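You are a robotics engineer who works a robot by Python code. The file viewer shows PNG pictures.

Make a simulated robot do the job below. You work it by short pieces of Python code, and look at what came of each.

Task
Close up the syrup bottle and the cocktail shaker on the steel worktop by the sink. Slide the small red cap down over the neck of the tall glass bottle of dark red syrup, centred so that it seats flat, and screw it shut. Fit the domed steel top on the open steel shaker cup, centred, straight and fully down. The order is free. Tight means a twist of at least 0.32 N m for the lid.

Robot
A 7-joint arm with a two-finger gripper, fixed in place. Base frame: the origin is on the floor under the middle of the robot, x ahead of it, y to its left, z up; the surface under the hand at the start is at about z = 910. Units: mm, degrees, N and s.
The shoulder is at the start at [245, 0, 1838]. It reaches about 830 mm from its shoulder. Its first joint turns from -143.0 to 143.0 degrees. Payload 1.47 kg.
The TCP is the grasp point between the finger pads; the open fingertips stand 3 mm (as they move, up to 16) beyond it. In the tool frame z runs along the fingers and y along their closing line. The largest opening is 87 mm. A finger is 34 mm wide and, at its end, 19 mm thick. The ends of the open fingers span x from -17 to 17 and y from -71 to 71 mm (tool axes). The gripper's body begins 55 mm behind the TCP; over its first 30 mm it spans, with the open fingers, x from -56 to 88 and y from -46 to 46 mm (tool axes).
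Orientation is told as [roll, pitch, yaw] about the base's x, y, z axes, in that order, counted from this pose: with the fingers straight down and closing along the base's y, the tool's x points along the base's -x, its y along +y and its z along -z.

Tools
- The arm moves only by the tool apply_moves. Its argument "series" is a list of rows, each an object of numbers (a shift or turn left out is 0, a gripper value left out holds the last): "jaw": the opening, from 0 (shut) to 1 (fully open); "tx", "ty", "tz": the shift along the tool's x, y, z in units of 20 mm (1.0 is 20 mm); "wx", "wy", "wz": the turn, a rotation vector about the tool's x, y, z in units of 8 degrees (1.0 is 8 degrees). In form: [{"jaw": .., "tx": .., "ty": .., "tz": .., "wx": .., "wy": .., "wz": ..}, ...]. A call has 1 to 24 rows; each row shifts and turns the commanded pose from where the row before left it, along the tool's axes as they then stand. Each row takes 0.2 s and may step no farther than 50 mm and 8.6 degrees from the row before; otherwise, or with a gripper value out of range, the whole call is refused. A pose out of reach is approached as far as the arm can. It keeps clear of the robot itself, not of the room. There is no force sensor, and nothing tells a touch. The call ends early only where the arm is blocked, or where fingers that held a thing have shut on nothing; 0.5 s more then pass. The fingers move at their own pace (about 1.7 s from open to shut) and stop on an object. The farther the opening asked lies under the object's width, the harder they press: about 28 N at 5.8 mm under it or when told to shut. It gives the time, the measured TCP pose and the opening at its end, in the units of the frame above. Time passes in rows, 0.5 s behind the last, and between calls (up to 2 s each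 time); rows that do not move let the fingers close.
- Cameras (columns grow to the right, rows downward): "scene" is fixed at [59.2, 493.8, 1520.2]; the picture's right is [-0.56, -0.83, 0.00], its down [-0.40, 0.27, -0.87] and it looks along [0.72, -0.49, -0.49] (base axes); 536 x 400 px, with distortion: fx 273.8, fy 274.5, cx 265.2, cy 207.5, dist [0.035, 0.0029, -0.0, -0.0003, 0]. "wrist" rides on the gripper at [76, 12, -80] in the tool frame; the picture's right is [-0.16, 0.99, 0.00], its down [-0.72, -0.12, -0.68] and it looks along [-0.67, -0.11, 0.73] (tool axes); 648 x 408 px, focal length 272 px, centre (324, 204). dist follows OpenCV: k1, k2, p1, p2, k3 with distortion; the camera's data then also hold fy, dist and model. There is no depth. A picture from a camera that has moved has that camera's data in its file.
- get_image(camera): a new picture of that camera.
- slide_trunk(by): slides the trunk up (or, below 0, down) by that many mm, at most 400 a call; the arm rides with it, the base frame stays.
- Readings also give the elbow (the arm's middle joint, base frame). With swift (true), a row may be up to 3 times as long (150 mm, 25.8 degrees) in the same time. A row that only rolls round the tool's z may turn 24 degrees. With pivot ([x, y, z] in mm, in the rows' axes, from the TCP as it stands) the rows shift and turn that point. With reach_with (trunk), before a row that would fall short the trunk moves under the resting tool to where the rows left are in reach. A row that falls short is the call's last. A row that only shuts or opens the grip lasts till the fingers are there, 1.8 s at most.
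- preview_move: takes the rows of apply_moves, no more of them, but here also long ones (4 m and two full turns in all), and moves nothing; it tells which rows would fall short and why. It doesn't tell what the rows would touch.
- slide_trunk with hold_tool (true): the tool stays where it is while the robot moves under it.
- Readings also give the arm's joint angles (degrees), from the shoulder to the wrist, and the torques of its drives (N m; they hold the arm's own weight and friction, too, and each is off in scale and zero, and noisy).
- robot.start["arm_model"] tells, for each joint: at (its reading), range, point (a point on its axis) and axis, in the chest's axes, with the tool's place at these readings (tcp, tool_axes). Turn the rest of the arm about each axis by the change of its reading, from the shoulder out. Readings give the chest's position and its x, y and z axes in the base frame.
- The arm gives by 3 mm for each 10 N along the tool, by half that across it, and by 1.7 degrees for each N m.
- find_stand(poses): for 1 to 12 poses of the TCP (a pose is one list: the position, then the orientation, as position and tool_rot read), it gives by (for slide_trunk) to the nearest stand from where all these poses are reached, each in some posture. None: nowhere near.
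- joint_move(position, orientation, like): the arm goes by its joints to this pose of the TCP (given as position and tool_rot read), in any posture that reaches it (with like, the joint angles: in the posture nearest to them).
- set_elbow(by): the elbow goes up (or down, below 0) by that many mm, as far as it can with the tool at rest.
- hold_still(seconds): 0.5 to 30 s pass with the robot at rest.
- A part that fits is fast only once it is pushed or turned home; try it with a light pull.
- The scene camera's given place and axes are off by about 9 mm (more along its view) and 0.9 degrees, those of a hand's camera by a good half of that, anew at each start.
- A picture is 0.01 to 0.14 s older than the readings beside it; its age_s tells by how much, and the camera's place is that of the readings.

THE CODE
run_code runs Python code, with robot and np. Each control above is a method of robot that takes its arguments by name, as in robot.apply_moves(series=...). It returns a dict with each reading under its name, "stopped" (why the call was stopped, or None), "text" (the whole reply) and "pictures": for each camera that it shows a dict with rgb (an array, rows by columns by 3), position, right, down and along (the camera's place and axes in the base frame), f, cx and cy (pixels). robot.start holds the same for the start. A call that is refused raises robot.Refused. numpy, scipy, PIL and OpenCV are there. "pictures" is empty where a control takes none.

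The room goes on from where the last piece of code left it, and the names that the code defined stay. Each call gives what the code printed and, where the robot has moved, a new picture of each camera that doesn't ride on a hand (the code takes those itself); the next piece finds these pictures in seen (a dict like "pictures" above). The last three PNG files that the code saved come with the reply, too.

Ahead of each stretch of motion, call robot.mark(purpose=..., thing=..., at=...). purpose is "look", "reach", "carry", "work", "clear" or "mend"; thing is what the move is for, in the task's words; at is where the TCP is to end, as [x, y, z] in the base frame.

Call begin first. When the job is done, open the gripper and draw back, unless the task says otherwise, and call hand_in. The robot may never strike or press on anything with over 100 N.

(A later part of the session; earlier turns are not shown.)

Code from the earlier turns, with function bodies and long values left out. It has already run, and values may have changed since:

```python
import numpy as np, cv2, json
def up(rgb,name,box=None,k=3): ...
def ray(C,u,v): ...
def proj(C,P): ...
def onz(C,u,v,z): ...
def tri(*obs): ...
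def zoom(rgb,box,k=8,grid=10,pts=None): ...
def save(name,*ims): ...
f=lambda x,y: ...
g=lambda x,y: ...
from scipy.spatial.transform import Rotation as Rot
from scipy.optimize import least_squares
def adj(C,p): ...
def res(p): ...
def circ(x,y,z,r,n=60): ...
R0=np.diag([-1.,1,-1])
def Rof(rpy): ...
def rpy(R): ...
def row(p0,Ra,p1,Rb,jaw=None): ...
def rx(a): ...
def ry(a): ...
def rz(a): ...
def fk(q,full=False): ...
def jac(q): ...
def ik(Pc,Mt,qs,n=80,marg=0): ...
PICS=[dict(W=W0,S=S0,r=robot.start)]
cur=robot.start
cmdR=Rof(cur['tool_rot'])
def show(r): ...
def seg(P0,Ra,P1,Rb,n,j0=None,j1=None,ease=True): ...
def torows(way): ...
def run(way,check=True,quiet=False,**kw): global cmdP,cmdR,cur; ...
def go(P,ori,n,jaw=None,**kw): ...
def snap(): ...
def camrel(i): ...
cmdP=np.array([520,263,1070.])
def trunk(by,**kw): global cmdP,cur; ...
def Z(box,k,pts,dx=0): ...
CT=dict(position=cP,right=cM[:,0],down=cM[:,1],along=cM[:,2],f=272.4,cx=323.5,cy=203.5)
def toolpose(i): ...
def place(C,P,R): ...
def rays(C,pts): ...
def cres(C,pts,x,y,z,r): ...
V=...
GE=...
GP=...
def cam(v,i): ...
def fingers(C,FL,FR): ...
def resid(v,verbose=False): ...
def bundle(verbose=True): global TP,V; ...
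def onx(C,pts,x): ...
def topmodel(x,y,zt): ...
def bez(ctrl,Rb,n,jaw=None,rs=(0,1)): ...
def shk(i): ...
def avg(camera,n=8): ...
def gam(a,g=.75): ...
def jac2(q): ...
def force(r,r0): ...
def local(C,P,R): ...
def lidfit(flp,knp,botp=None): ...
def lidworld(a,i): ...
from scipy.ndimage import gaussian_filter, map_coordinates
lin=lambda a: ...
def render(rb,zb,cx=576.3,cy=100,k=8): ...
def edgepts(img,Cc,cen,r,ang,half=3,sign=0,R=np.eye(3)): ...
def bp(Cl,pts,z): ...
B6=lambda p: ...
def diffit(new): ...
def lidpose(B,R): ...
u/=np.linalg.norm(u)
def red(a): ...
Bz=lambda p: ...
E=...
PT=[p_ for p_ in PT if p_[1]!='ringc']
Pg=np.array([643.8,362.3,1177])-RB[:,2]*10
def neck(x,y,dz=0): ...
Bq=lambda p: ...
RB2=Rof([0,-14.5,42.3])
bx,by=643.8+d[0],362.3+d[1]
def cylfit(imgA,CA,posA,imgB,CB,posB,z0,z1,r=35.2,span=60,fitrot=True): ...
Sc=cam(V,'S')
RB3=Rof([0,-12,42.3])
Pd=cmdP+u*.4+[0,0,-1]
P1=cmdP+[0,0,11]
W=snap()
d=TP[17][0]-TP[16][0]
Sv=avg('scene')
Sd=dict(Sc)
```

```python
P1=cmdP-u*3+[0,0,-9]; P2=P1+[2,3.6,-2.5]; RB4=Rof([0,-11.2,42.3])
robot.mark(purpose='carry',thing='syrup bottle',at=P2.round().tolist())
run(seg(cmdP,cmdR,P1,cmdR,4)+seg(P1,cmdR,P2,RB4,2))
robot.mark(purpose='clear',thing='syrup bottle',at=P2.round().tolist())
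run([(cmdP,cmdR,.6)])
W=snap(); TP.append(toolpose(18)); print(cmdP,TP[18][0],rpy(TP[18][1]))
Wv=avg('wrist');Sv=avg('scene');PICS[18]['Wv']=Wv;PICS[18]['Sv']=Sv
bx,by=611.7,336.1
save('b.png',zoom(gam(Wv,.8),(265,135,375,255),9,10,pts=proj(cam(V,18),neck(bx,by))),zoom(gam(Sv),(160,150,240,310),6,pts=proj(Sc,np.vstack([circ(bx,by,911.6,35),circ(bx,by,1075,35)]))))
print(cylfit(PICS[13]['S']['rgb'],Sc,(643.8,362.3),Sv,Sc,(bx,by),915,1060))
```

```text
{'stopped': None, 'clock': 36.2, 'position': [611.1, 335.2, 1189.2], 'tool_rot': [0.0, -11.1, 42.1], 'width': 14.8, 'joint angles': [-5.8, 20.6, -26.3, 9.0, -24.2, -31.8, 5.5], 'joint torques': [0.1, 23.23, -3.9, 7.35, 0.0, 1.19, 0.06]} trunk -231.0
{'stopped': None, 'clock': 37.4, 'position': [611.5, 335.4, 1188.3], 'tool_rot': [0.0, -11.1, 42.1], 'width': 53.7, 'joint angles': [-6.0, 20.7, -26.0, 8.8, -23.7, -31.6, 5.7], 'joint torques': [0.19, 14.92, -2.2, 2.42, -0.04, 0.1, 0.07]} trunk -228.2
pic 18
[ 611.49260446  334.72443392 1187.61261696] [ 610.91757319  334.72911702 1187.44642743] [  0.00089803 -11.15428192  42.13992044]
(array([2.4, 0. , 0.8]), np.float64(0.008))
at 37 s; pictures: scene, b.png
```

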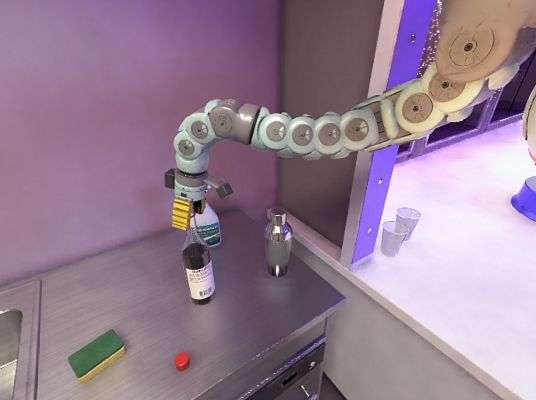

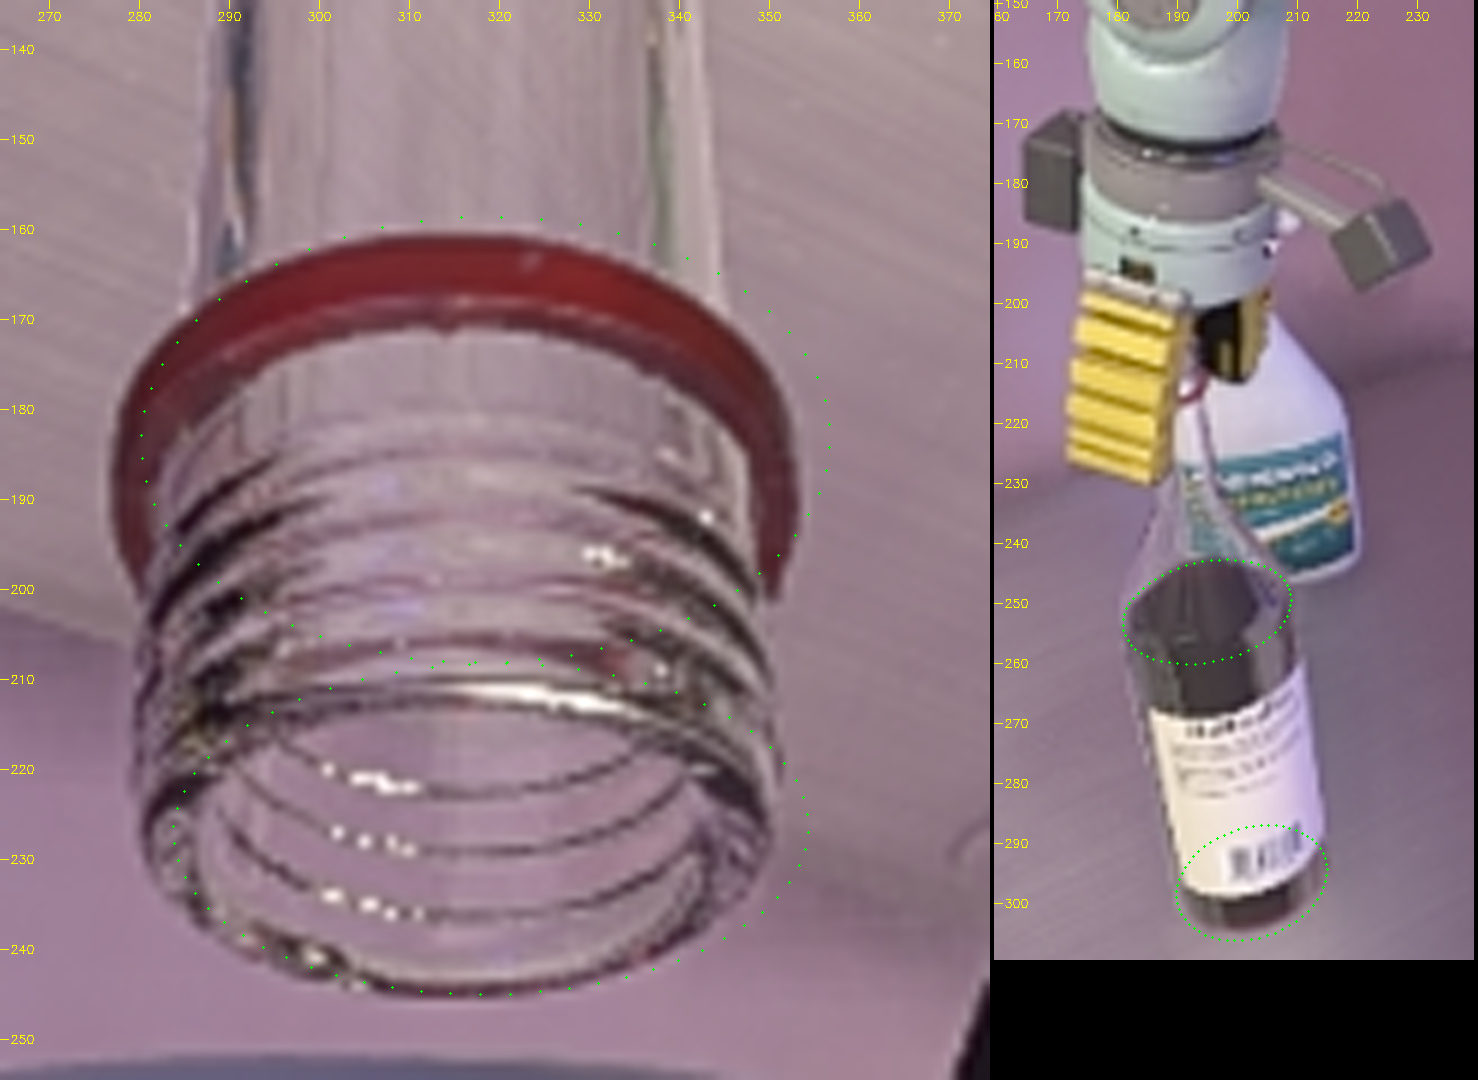

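```python
Bz=lambda p:Z((265,135),9,p)
V['p18']=np.zeros(6); V['b2']=np.array([613,335.5])
GE['ring2']=lambda v:(*v['b2'],*GE['ring'](v)[2:]); GE['ringt2']=lambda v:(*v['b2'],*GE['ringt'](v)[2:]); GE['mouth2']=lambda v:(*v['b2'],*GE['mouth'](v)[2:])
E+=[(18,'ring2',Bz([(130,388),(190,312),(300,255),(450,233),(600,252),(720,310),(778,385)])),(18,'ringt2',Bz([(110,490),(122,560),(799,500),(787,572)])),
    (18,'mouth2',Bz([(141,835),(180,910),(290,972),(460,999),(620,975),(725,918),(772,835)]))]
bundle(False); C=adj(CT,V['wc']); print(C['position'])
for i,n,pts in E[-3:]: print(i,n,cres(cam(V,i),pts,*GE[n](V)).round(1))
n=24; way=bez([cmdP-u*75+[0,0,25],[490,385,1225],[456,442,1238]],cmdR,n,jaw=.6)
# faster in the first part, so that the fingers are past the neck when the turn begins
pts=np.array([cmdP]+[w_[0] for w_ in way]); L=np.r_[0,np.cumsum(np.linalg.norm(np.diff(pts,axis=0),axis=1))]
sv=np.cumsum(np.interp(np.arange(n),[0,1,3,8,23],[8,15,17,10,2])); sv*=L[-1]/sv[-1]
yv=np.cumsum(np.r_[0,0,2,5,np.full(19,8.4),4]); yv=42.3+yv*(211-42.3)/yv[-1]; lv=np.interp(np.arange(n),[0,6,21],[-11.2,-11.2,0])
way=[(np.array([np.interp(sv[i],L,pts[:,k]) for k in range(3)]),Rot.from_euler('ZYZ',[42.3,lv[i],yv[i]-42.3],degrees=True).as_matrix()@R0,.6) for i in range(n)]
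Fp=np.array([[x_,y_,z_] for x_ in(-18,0,18) for y_ in(-48,-26,26,48) for z_ in(-30,0,15)])
def clear_(P_,R_,xy,top=1210):
    Q=Fp@R_.T+P_; return np.hypot(np.maximum(np.linalg.norm(Q[:,:2]-xy,axis=1)-16,0),np.maximum(Q[:,2]-top,0)).min()
print([round(clear_(p_,R_,V['b2'])) for p_,R_,_ in way]); print(robot.preview_move(series=torows(way))['text'])
```

```text
wc [ 3.47  9.08 -0.79  0.21 -0.43 -0.22] +- [0.4 2.2 1.8 0.1 0.1 0. ]
sc [  1.37   3.04 -11.99  -0.78   0.06   0.38] +- [3.  3.6 2.3 0.3 0.2 0.2]
zt [909.36] +- [3.1]
top [536.51 272.76 994.96  43.52  22.1  997.47] +- [1.  0.6 2.9 0.2 0.2 3. ]
cup [ 576.11   99.13 1051.25   41.73   29.75] +- [1.2 0.7 2.8 0.2 0.5]
cap [459.07 448.58  19.22  15.62] +- [1.  1.  1.3 0.2]
corner [377.64   0.35] +- [1.3 1.1]
bot [ 644.17  362.54 1184.88   15.88   34.46] +- [1.4 1.  2.5 0.2 1. ]
fx [16.73] +- [1.]
s1 [ 477.8  -204.96 1004.63] +- [2.9 5.7 6.4]
s2 [ 478.94 -206.18 1180.73] +- [4.  8.7 5.9]
sill [ 997.07 -150.99  844.43] +- [12.4  8.3 12.3]
p0 [ 0.16 -0.08  0.14  0.01 -0.04 -0.04] +- [0.3 0.4 0.3 0.1 0.1 0.1]
p1 [-0.04 -0.09  0.11 -0.03 -0.   -0.  ] +- [0.3 0.3 0.3 0.1 0.1 0.1]
p2 [ 0.11 -0.13  0.08 -0.04 -0.02 -0.  ] +- [0.3 0.3 0.3 0.1 0.1 0.1]
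p3 [-0.16  0.36  0.06 -0.    0.    0.  ] +- [0.3 0.3 0.3 0.1 0.1 0.1]
p5 [ 0.12  0.   -0.22  0.01  0.01  0.01] +- [0.3 0.3 0.4 0.1 0.1 0.1]
fl [9.96] +- [1.8]
p13 [-0.16 -0.01 -0.48 -0.01  0.01  0.  ] +- [0.3 0.3 0.4 0.1 0.1 0.1]
nk [ 3.69 20.67 13.19] +- [0.2 0.3 0.2]
p18 [ 0.   0.   0.2 -0.  -0.  -0. ] +- [0.3 0.4 0.3 0.1 0.1 0.1]
b2 [613.76 335.73] +- [1.3 0.8]
[ 69.40968237  14.87941738 -86.35195917]
18 ring2 [-0.   0.1  0.  -0.3 -0.   0.2 -0.2]
18 ringt2 [ 0.1 -0.3 -0.2  0. ]
18 mouth2 [ 0.1 -0.3 -0.2  0.1  0.2 -0.1  0. ]
[10, 5, 3, 9, 5, 12, 27, 36, 42, 52, 64, 77, 91, 106, 118, 129, 131, 130, 127, 125, 123, 122, 123, 124]
every row is in reach
at 37 s; pictures: scene
```

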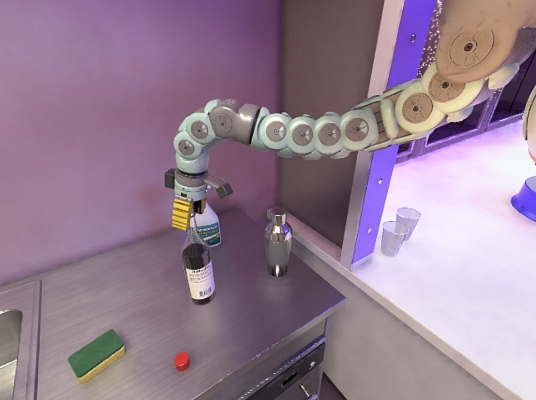

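```python
P0=cmdP.copy(); A_=P0-u*45+[0,0,24]
t=np.linspace(0,1,200)[:,None]; c1=A_-u*35+[0,0,16]; c2=np.array([490,385,1236]); c3=np.array([458,446,1238])
pts=np.vstack([P0,(1-t)**3*A_+3*t*(1-t)**2*c1+3*t*t*(1-t)*c2+t**3*c3]); L=np.r_[0,np.cumsum(np.linalg.norm(np.diff(pts,axis=0),axis=1))]
sv=np.cumsum(np.interp(np.arange(n),[0,1,3,8,23],[11,20,20,10,2])); sv*=L[-1]/sv[-1]
yv=np.cumsum(np.r_[0,0,0,4,np.full(19,8.4),5]); yv=42.3+yv*(211-42.3)/yv[-1]
way=[(np.array([np.interp(sv[i],L,pts[:,k]) for k in range(3)]),Rot.from_euler('ZYZ',[42.3,lv[i],yv[i]-42.3],degrees=True).as_matrix()@R0,.6) for i in range(n)]
cl=[round(clear_(p_,R_,V['b2'])) for p_,R_,_ in way]; print(cl); assert min(cl)>=8
robot.mark(purpose='reach',thing='small red cap',at=[459,449,930])
run(way)
W=snap(); TP.append(toolpose(19)); V['p19']=np.zeros(6); print(cmdP,TP[19][0],rpy(TP[19][1]))
PICS[19]['Wv']=Wv=avg('wrist'); PICS[19]['Sv']=avg('scene')
Pm=np.vstack([circ(*GE['capt'](V)),circ(*GE['capb'](V))])
uv=proj(cam(V,19),Pm); c=uv.mean(0).astype(int); bxx=(c[0]-25,max(0,c[1]-25),c[0]+25,max(0,c[1]-25)+50); print(bxx)
up(W['rgb'],'a.png',None,2); save('b.png',zoom(gam(Wv,1),bxx,16,pts=uv))
_,_,pts,_=fk(cur['joint angles'],True); pts=pts+[0,0,cur['chest position'][2]-265]
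print(np.c_[pts,np.linalg.norm(pts[:,:2]-V['b2'],axis=1),np.linalg.norm(pts[:,:2]-V['cup'][:2],axis=1)].round())
```

```text
[10, 12, 24, 25, 20, 20, 30, 40, 45, 53, 64, 77, 91, 105, 118, 128, 131, 131, 128, 126, 124, 123, 123, 124]
{'stopped': None, 'clock': 42.6, 'position': [457.1, 446.7, 1237.9], 'tool_rot': [-0.1, -0.2, -149.4], 'width': 53.7, 'joint angles': [-41.2, 30.9, -15.7, 0.5, 1.5, -31.5, -138.0], 'joint torques': [0.29, 17.84, 0.0, 2.17, -0.01, -0.06, 0.11]} trunk -228.1
pic 19
[ 458.  446. 1238.] [ 458.05983976  446.99820851 1237.88579173] [  -0.02568069   -0.16814527 -149.42475609]
(np.int64(297), 0, np.int64(347), 50)
[[ 245.    0. 1259.  499.  346.]
 [ 263.   16. 1219.  475.  324.]
 [ 294.   43. 1197.  433.  287.]
 [ 330.   74. 1199.  386.  248.]
 [ 355.  113. 1201.  341.  221.]
 [ 369.  158. 1203.  302.  215.]
 [ 383.  203. 1205.  266.  219.]
 [ 397.  248. 1208.  234.  233.]
 [ 411.  293. 1211.  207.  254.]
 [ 425.  337. 1215.  189.  282.]
 [ 440.  383. 1218.  181.  315.]
 [ 452.  423. 1197.  184.  347.]
 [ 459.  447. 1157.  190.  367.]
 [ 459.  446. 1097.  190.  366.]
 [ 459.  446.  974.  190.  366.]]
at 43 s; pictures: scene, a.png, b.png
```

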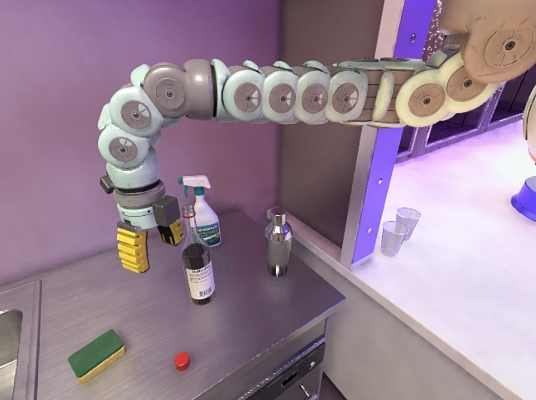

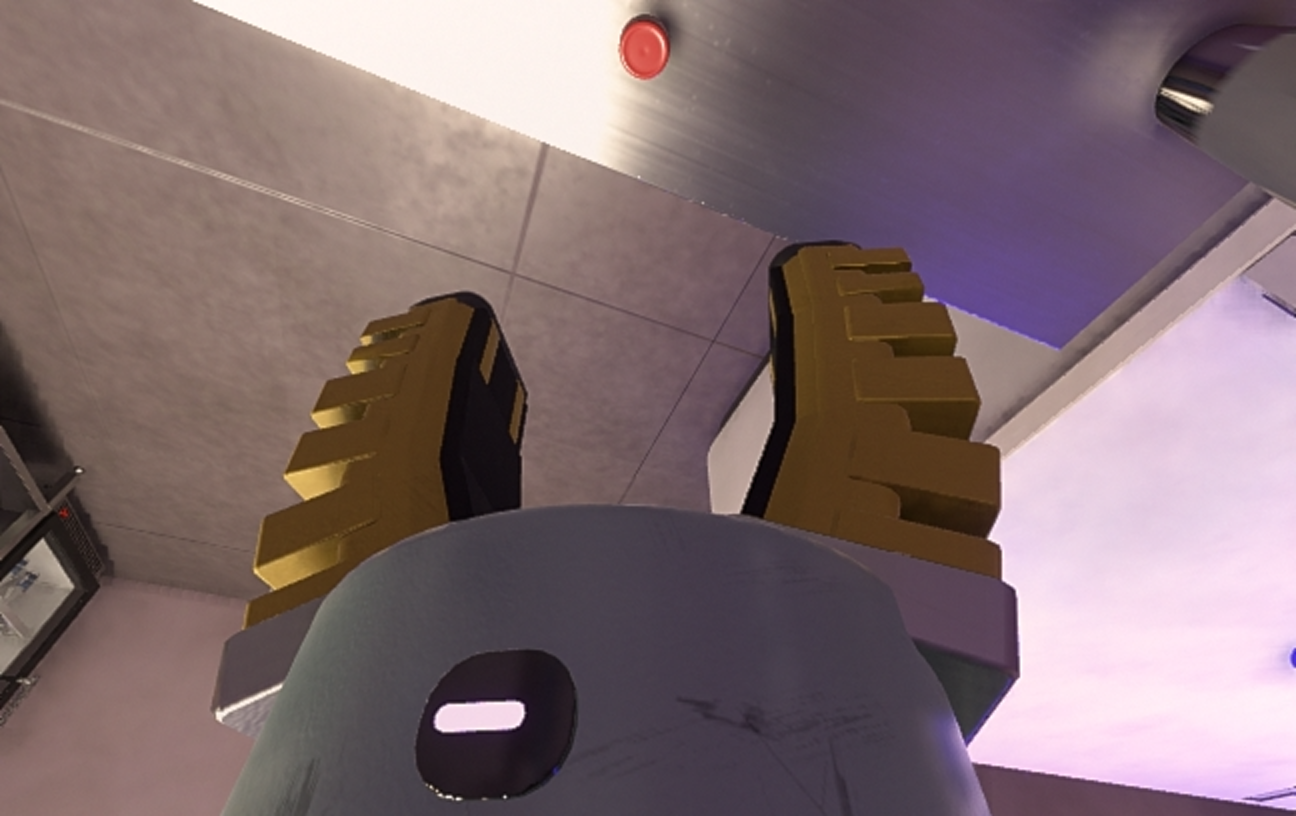

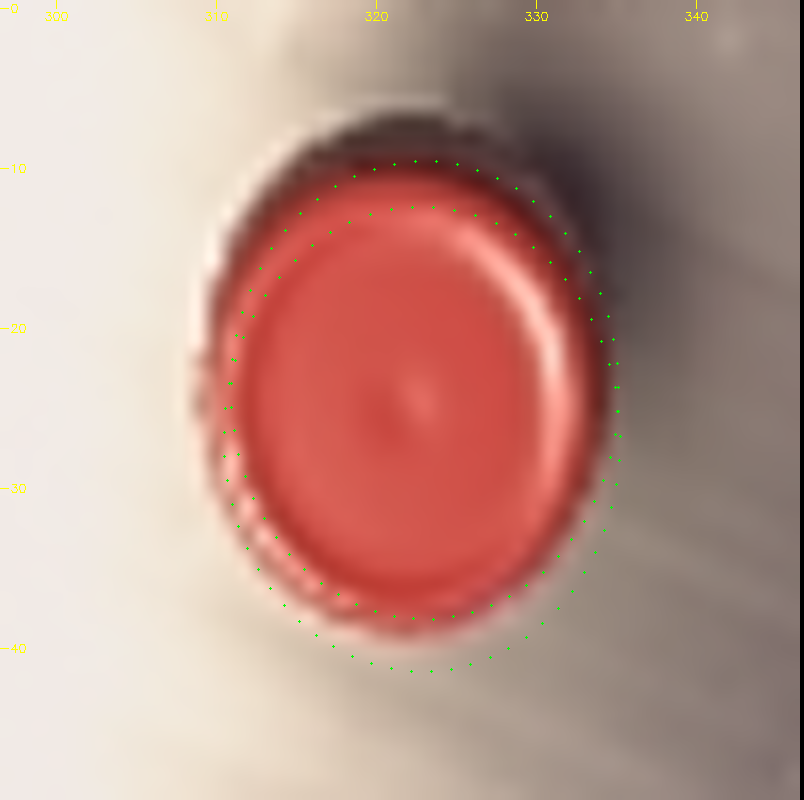

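```python
Bz=lambda p:Z((297,0),16,p)
E+=[(19,'capt',Bz([(207,420),(235,530),(310,612),(405,639),(500,610),(575,525),(608,410)])),(19,'capb',Bz([(405,107),(320,135),(255,200)]))]
trunk(-265)
W=snap(); TP.append(toolpose(20)); V['p20']=np.zeros(6); print(cmdP,TP[20][0],rpy(TP[20][1]))
PICS[20]['Wv']=Wv=avg('wrist')
uv=proj(cam(V,20),Pm); c=uv.mean(0).astype(int); bxx=(c[0]-40,c[1]-40,c[0]+40,c[1]+40); print(bxx)
save('b.png',zoom(gam(Wv,1),bxx,12,pts=uv),zoom(gam(PICS[19]['Wv'],1),(510,155,550,195),12,pts=proj(cam(V,19),np.array(GP['corner'](V)))))
save('a.png',zoom(gam(PICS[19]['Sv'],1),(172,195,208,230),20,pts=proj(cam(V,'S'),np.vstack([circ(*GE['ring2'](V)),circ(*GE['mouth2'](V))]))))
```

```text
{'stopped': None, 'clock': 46.3, 'position': [460.3, 446.7, 973.4], 'tool_rot': [-0.1, -0.1, -148.9], 'width': 53.7, 'joint angles': [-40.8, 31.0, -15.9, 0.5, 1.8, -31.5, -138.1], 'joint torques': [-0.16, 17.39, 0.44, 2.28, -0.02, -0.07, 0.0]} trunk -497.5
pic 20
[458. 446. 973.] [459.31574065 446.53087501 973.87349882] [  -0.04108462   -0.06693897 -148.95680376]
(np.int64(276), np.int64(83), np.int64(356), np.int64(163))
at 46 s; pictures: scene, b.png, a.png
```

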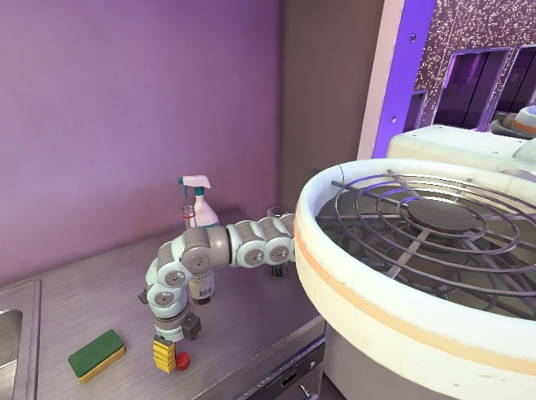

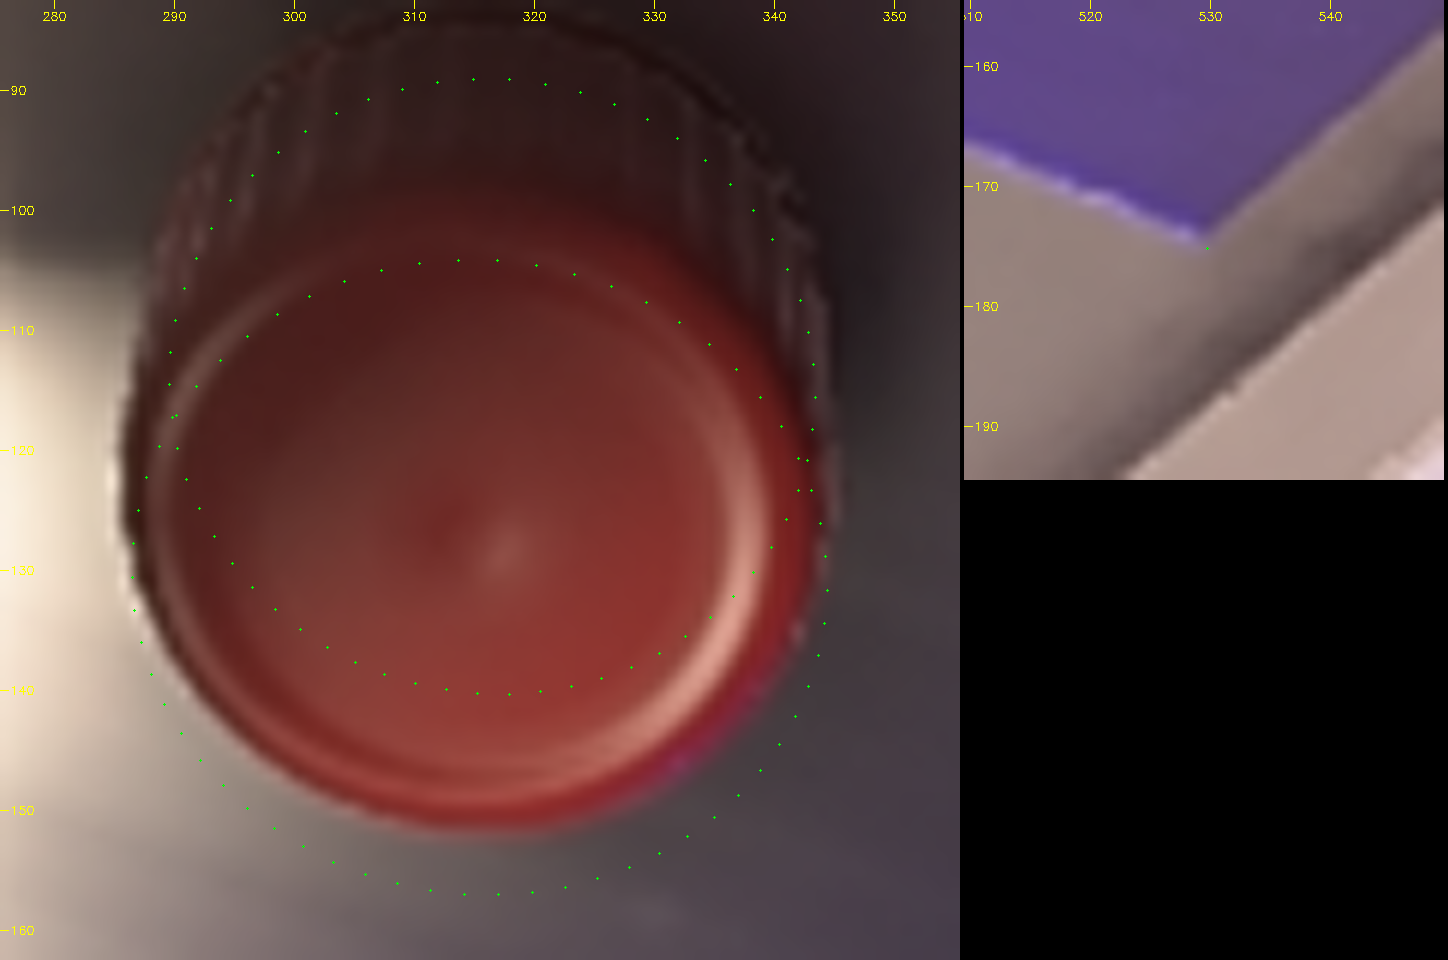

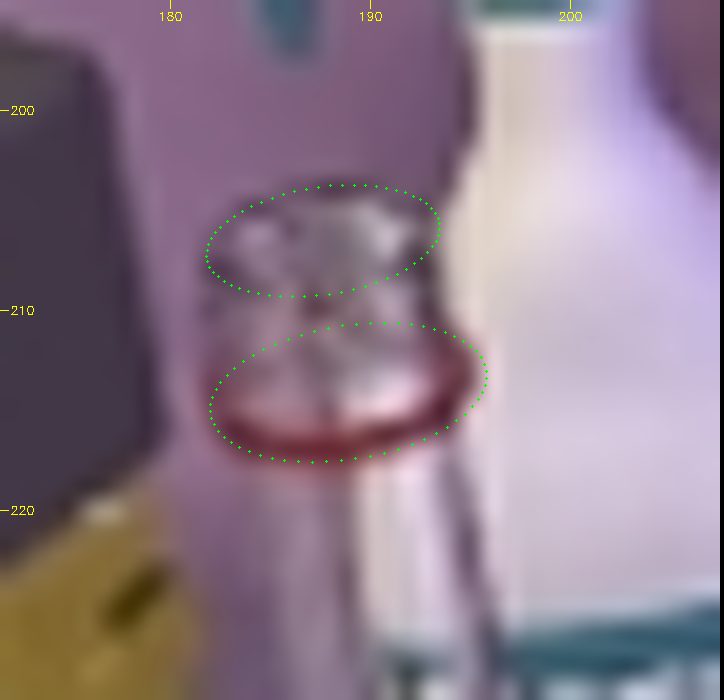

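```python
Bz=lambda p:Z((276,83),12,p)
E+=[(20,'capt',Bz([(122,520),(160,655),(250,765),(360,820),(480,838),(620,808),(740,730),(815,620),(838,510)])),(20,'capb',Bz([(480,12),(360,35),(270,90),(610,38),(710,105)]))]
PT.append((19,'corner',(529.6,174.3),.4))
bundle(False); C=adj(CT,V['wc']); print(C['position'])
for i,n_,pts in E:
    if n_.startswith('cap'): print(i,n_,cres(cam(V,i),pts,*GE[n_](V)).round(1))
Cm=fingers(C,0,0)
for l_,r_ in (((465,516),(752,480)),((488,520),(727,490)),((470,482),(760,436)),((433,490),(795,435)),((301,828),(882,768))): print(tri((C,*Bq([r_])[0]),(Cm,*Bq([l_])[0])))
save('a.png',zoom(gam(PICS[14]['W']['rgb'],.6),(230,110,400,220),9))
```

```text
wc [ 3.25 10.27 -0.51  0.2  -0.38 -0.21] +- [0.3 1.9 1.8 0.1 0.1 0. ]
sc [  1.25   2.45 -12.86  -0.77  -0.01   0.39] +- [3.  3.5 1.9 0.2 0.2 0.2]
zt [909.84] +- [2.8]
top [537.59 273.34 995.31  43.58  22.14 997.84] +- [0.4 0.3 2.8 0.2 0.2 2.9]
cup [ 577.27   99.56 1051.57   41.78   29.9 ] +- [0.6 0.5 2.7 0.2 0.5]
cap [460.16 449.62  17.84  15.96] +- [0.3 0.3 0.8 0.2]
corner [378.57   0.71] +- [0.7 1. ]
bot [ 645.39  363.23 1185.4    15.94   34.55] +- [1.  0.7 2.4 0.2 1. ]
fx [16.75] +- [0.8]
s1 [ 479.01 -204.61 1004.86] +- [2.7 5.6 6.3]
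s2 [ 480.16 -206.03 1180.97] +- [3.8 8.6 5.9]
sill [ 997.69 -149.78  845.45] +- [12.2  8.1 12.1]
p0 [ 0.1   0.06  0.16  0.04 -0.03 -0.03] +- [0.3 0.3 0.3 0.1 0.1 0.1]
p1 [ 0.03 -0.13  0.14 -0.04 -0.02 -0.02] +- [0.3 0.3 0.3 0.1 0.1 0.1]
p2 [ 0.14 -0.15  0.07 -0.05 -0.02 -0.  ] +- [0.3 0.3 0.3 0.1 0.1 0.1]
p3 [-0.2   0.37  0.02 -0.    0.    0.  ] +- [0.3 0.3 0.3 0.1 0.1 0.1]
p5 [ 0.15 -0.05 -0.2  -0.    0.01  0.01] +- [0.3 0.3 0.3 0.1 0.1 0.1]
fl [9.74] +- [1.6]
p13 [-0.16 -0.02 -0.49 -0.01  0.01  0.  ] +- [0.3 0.3 0.4 0.1 0.1 0.1]
nk [ 3.71 20.75 13.24] +- [0.2 0.3 0.2]
p18 [-0.  -0.   0.2 -0.  -0.  -0. ] +- [0.4 0.4 0.3 0.1 0.1 0.1]
b2 [614.9  336.29] +- [0.9 0.6]
p19 [ 0.05 -0.28 -0.05 -0.05 -0.01  0.02] +- [0.3 0.4 0.3 0.1 0.1 0.1]
p20 [-0.1   0.24  0.03  0.01  0.    0.  ] +- [0.3 0.3 0.3 0.1 0.1 0.1]
[ 68.40177623  14.48893986 -86.96062306]
0 capt [-0.3 -0.2 -0.   0.3  0.4  0.  -0.2 -0.4]
0 capb [0.4 0.5 0.4 0.4 0.2]
1 capt [-0.5 -0.3 -0.2 -0.2 -0.2 -0.1 -0.4]
1 capb [-0.4 -0.3 -0.4 -0.3 -0.1]
S capt [ 0.1  0.3  0.3  0.2 -0.2 -0.1]
S capb [-0.   0.3  0.4  0. ]
19 capt [-0.1  0.2  0.3  0.2  0.1 -0.2 -0.1]
19 capb [0.5 0.3 0.1]
20 capt [-0.2 -0.   0.4  0.2 -0.  -0.4 -0.3  0.1  0.6]
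20 capb [ 0.1  0.  -0.2  0.1 -0.2]
(array([14.7, 14.3,  7.4]), [0.2, 0.2])
(array([14.6, 11.8,  6.2]), [0.1, 0.1])
(array([13.4, 15.6, 17.4]), [0.2, 0.2])
(array([14.2, 19.1, 15.2]), [0.2, 0.2])
(array([ 14.4,  21. , -33.3]), [0.1, 0.1])
at 46 s; pictures: a.png
```

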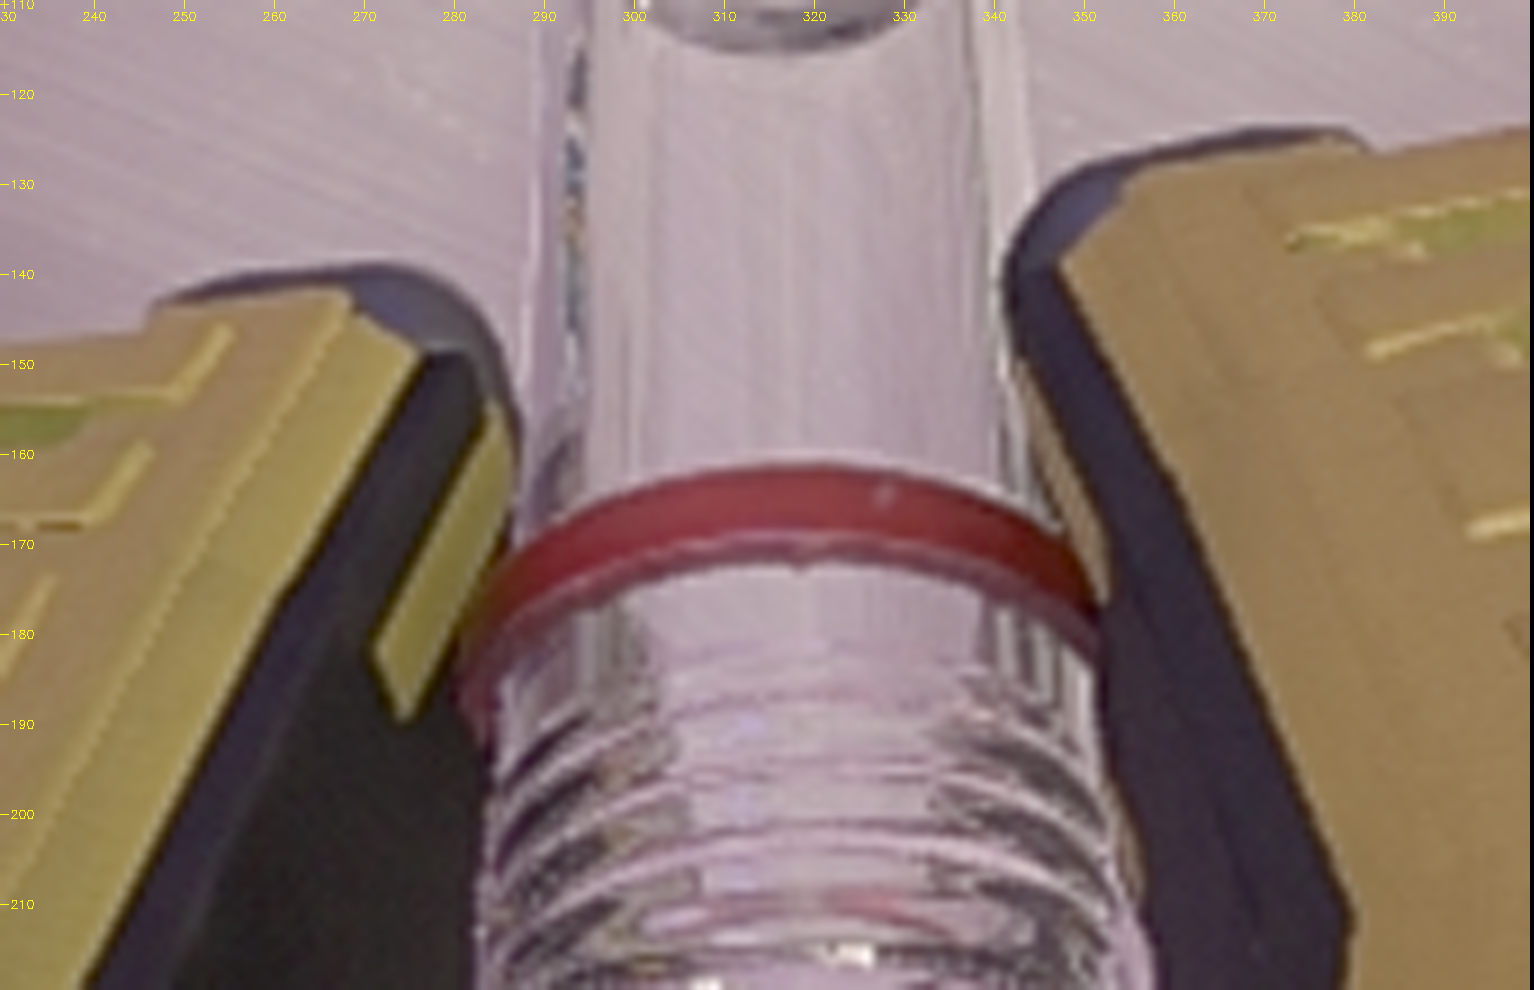

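```python
go([459.8,449.1,928.6],[0,0,211],5,jaw=.5)
W=snap(); TP.append(toolpose(21)); print(cmdP,TP[21][0],rpy(TP[21][1]))
PICS[21]['Wv']=Wv=avg('wrist')
def chroma(a): a=np.array(a,float); return (a[...,0]-a[...,1])/(a.sum(-1)+10)*100
def capfit(img,zt_,c0=(0,0),rr=15.7):
    c=np.array([*c0,zt_],float)
    for h in (6,3):
        pts,st=edgepts(chroma(img),C,c,rr,np.arange(125,250,5),h,-1)
        s=least_squares(lambda a:cres(C,pts,a[0],a[1],zt_,rr),c[:2],loss='soft_l1',f_scale=.4); c[:2]=s.x
    return c,pts,np.abs(s.fun).mean()
c,pts,e=capfit(Wv,TP[21][0][2]-927.7); print(c,e)
Pm=np.vstack([circ(*GE['capt'](V)),circ(*GE['capb'](V))])
save('a.png',zoom(gam(Wv,.7),(230,100,400,220),9,pts=proj(cam(V,21),Pm)))
```

```text
{'stopped': None, 'clock': 47.7, 'position': [458.9, 448.8, 928.0], 'tool_rot': [0.0, -0.2, -148.8], 'width': 45.0, 'joint angles': [-49.2, 29.0, -10.3, 0.4, -0.9, -29.5, -141.3], 'joint torques': [0.73, 19.47, -0.1, 2.31, -0.07, -0.07, 0.11]} trunk -497.6
pic 21
[459.8 449.1 928.6] [459.58322792 448.34611245 928.03502202] [   0.00457883   -0.1281036  -148.84446523]
[ 1.21071894 -0.80704095  0.33502202] 0.21850364880207024
at 48 s; pictures: scene, a.png
```

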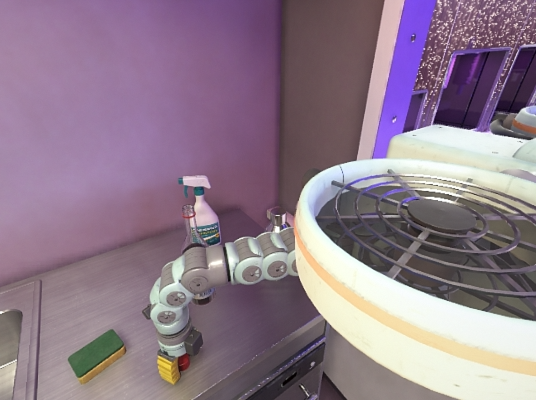

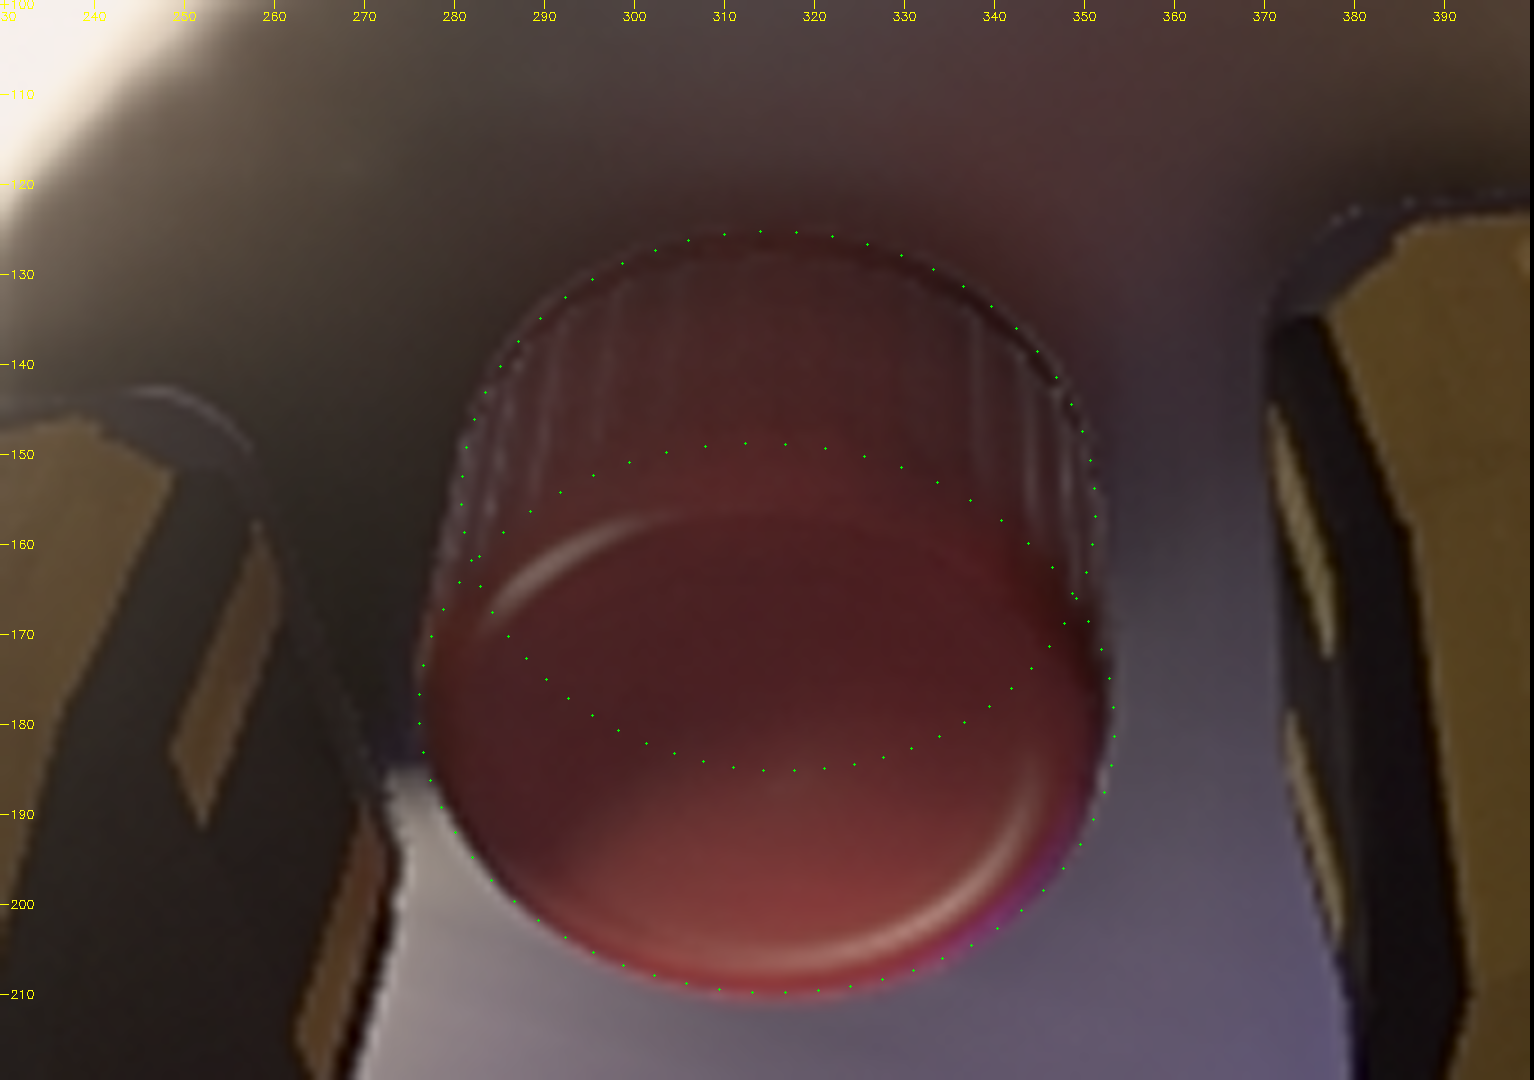

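```python
P1=cmdP+cmdR@[1.2,-.7,0]
run([(P1,cmdR,.45),(P1,cmdR,0.)])
W=snap(); TP.append(toolpose(22)); print(cmdP,TP[22][0],rpy(TP[22][1]))
PICS[22]['Wv']=Wv=avg('wrist')
zc=TP[22][0][2]-927.7; c,pts,e=capfit(Wv,zc); print(c,e)
save('a.png',zoom(gam(Wv,.7),(230,100,400,220),9,pts=proj(C,np.vstack([circ(*c,15.7),circ(c[0],c[1],zc+17.8,15.96)]))))
```

```text
{'stopped': None, 'clock': 48.7, 'position': [460.5, 451.3, 930.1], 'tool_rot': [-0.2, -0.1, -148.9], 'width': 23.5, 'joint angles': [-52.1, 28.9, -8.3, 0.6, -0.7, -29.8, -142.4], 'joint torques': [0.17, 14.3, 0.36, 0.65, 0.02, 0.16, 0.0]} trunk -497.5
pic 22
[460.46807411 450.3180628  928.6       ] [460.73988207 452.02276899 929.70769175] [  -0.18412738   -0.07884138 -148.9486604 ]
[-0.46459612  0.18249876  2.00769175] 0.3070116408361181
at 49 s; pictures: scene, a.png
```

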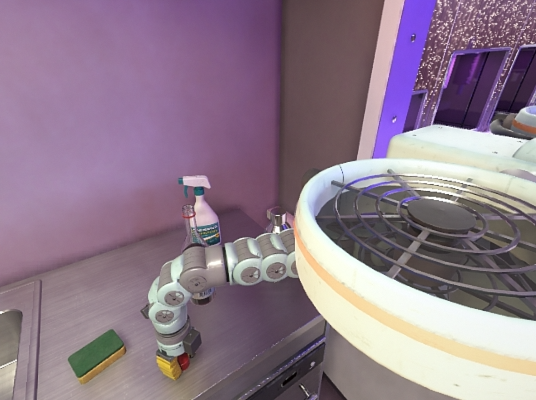

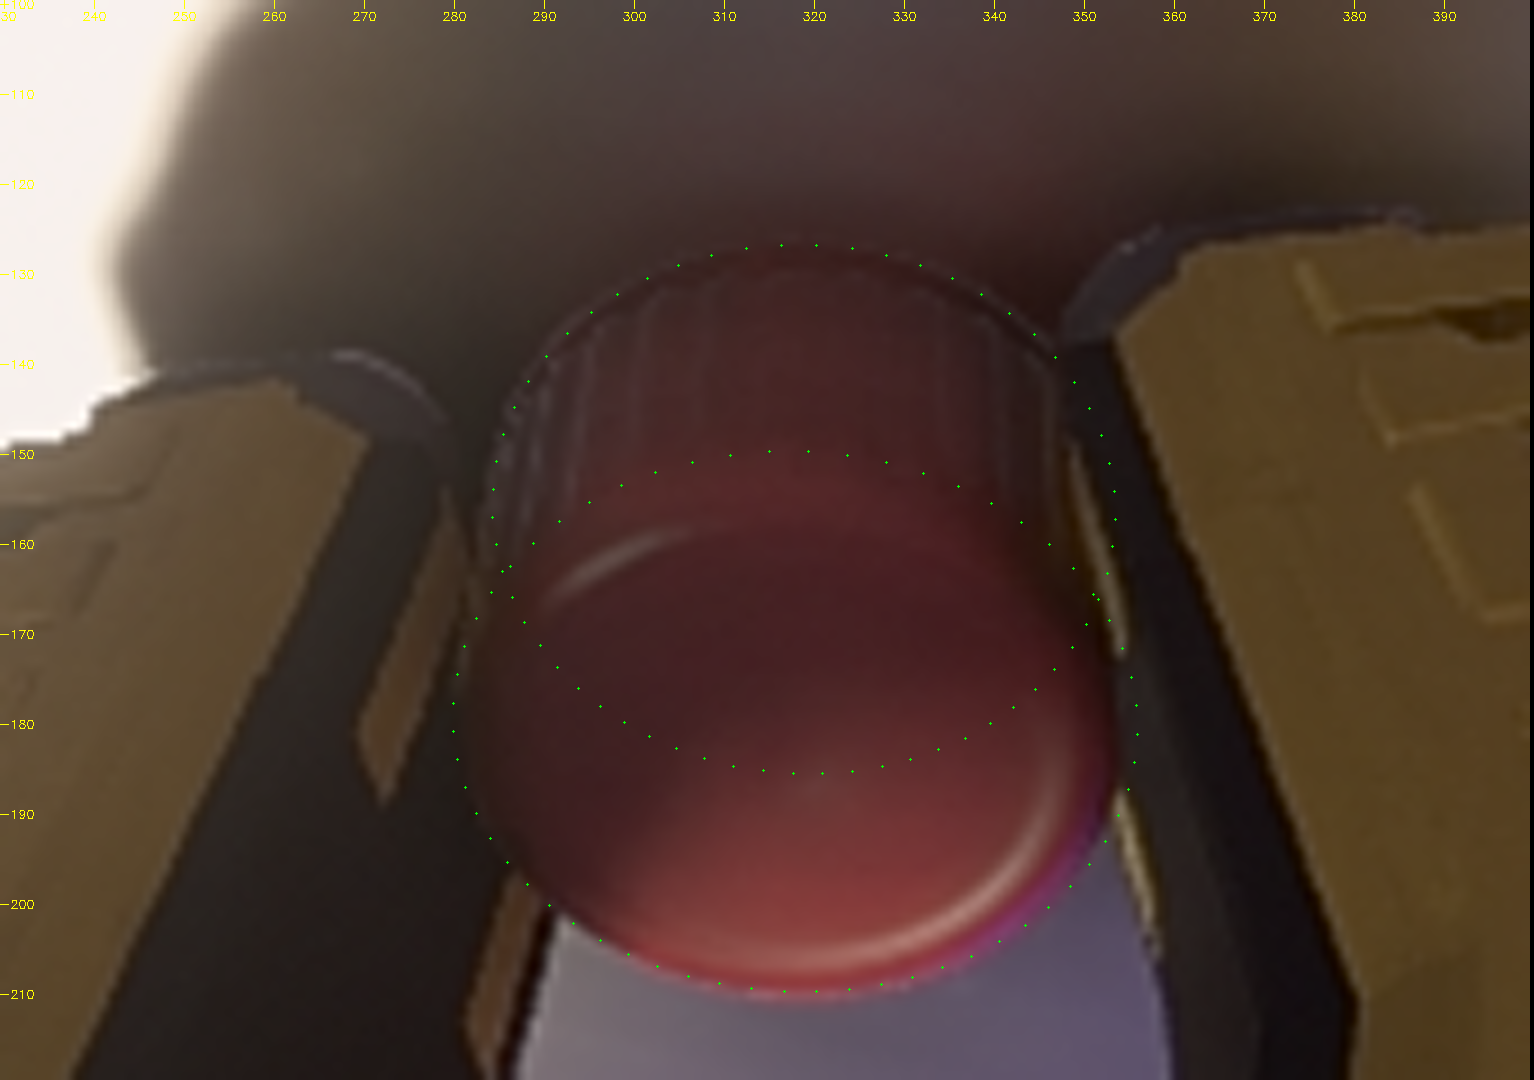

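```python
robot.mark(purpose='carry',thing='small red cap',at=[615,336,1212])
go([460,448,988],[0,0,211],4,quiet=True)
trunk(255)
CC=np.array([-.5,.15,0]); Rc=Rof([0,0,211]); Pt=np.r_[V['b2'],1234]-Rc@CC
run(bez([[550,400,1246],Pt+[-8,6,12],Pt],Rc,9))
W=snap(); TP.append(toolpose(23)); print(cmdP,TP[23][0],rpy(TP[23][1]))
PICS[23]['Wv']=Wv=avg('wrist');PICS[23]['Sv']=Sv=avg('scene')
c,pts,e=capfit(Wv,zc); print(c,e)
def capm(c): return proj(C,np.vstack([circ(*c,15.7),circ(c[0],c[1],c[2]+17.8,15.96)]))
def neck2(): return np.vstack([circ(*GE['ring2'](V)),circ(*GE['ringt2'](V)),circ(*GE['mouth2'](V))])
save('a.png',zoom(gam(Wv,.8),(270,75,370,220),8,pts=np.vstack([capm(c),proj(cam(V,23),neck2())])),zoom(gam(Sv),(165,170,215,240),14))
```

```text
{'stopped': None, 'clock': 53.3, 'position': [460.9, 448.3, 1242.1], 'tool_rot': [-0.1, -0.1, -148.9], 'width': 23.2, 'joint angles': [-42.5, 31.5, -14.7, 0.6, 2.4, -32.0, -138.9], 'joint torques': [0.06, 18.61, 0.54, 2.39, 0.07, -0.09, 0.04]} trunk -240.5
{'stopped': None, 'clock': 55.5, 'position': [614.7, 335.8, 1232.5], 'tool_rot': [0.3, 0.1, -149.0], 'width': 23.2, 'joint angles': [-23.7, 31.3, -12.7, 0.2, 1.5, -31.5, -161.8], 'joint torques': [0.7, 18.64, 0.23, 2.3, -0.06, -0.06, 0.11]} trunk -240.4
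pic 23
[ 615.25543389  336.68015415 1234.        ] [ 614.99462977  336.95521574 1233.67070324] [   0.26784408    0.12813198 -149.03816751]
[-0.2354823   0.25337576  2.00769175] 0.3765965508841417
at 55 s; pictures: scene, a.png
```

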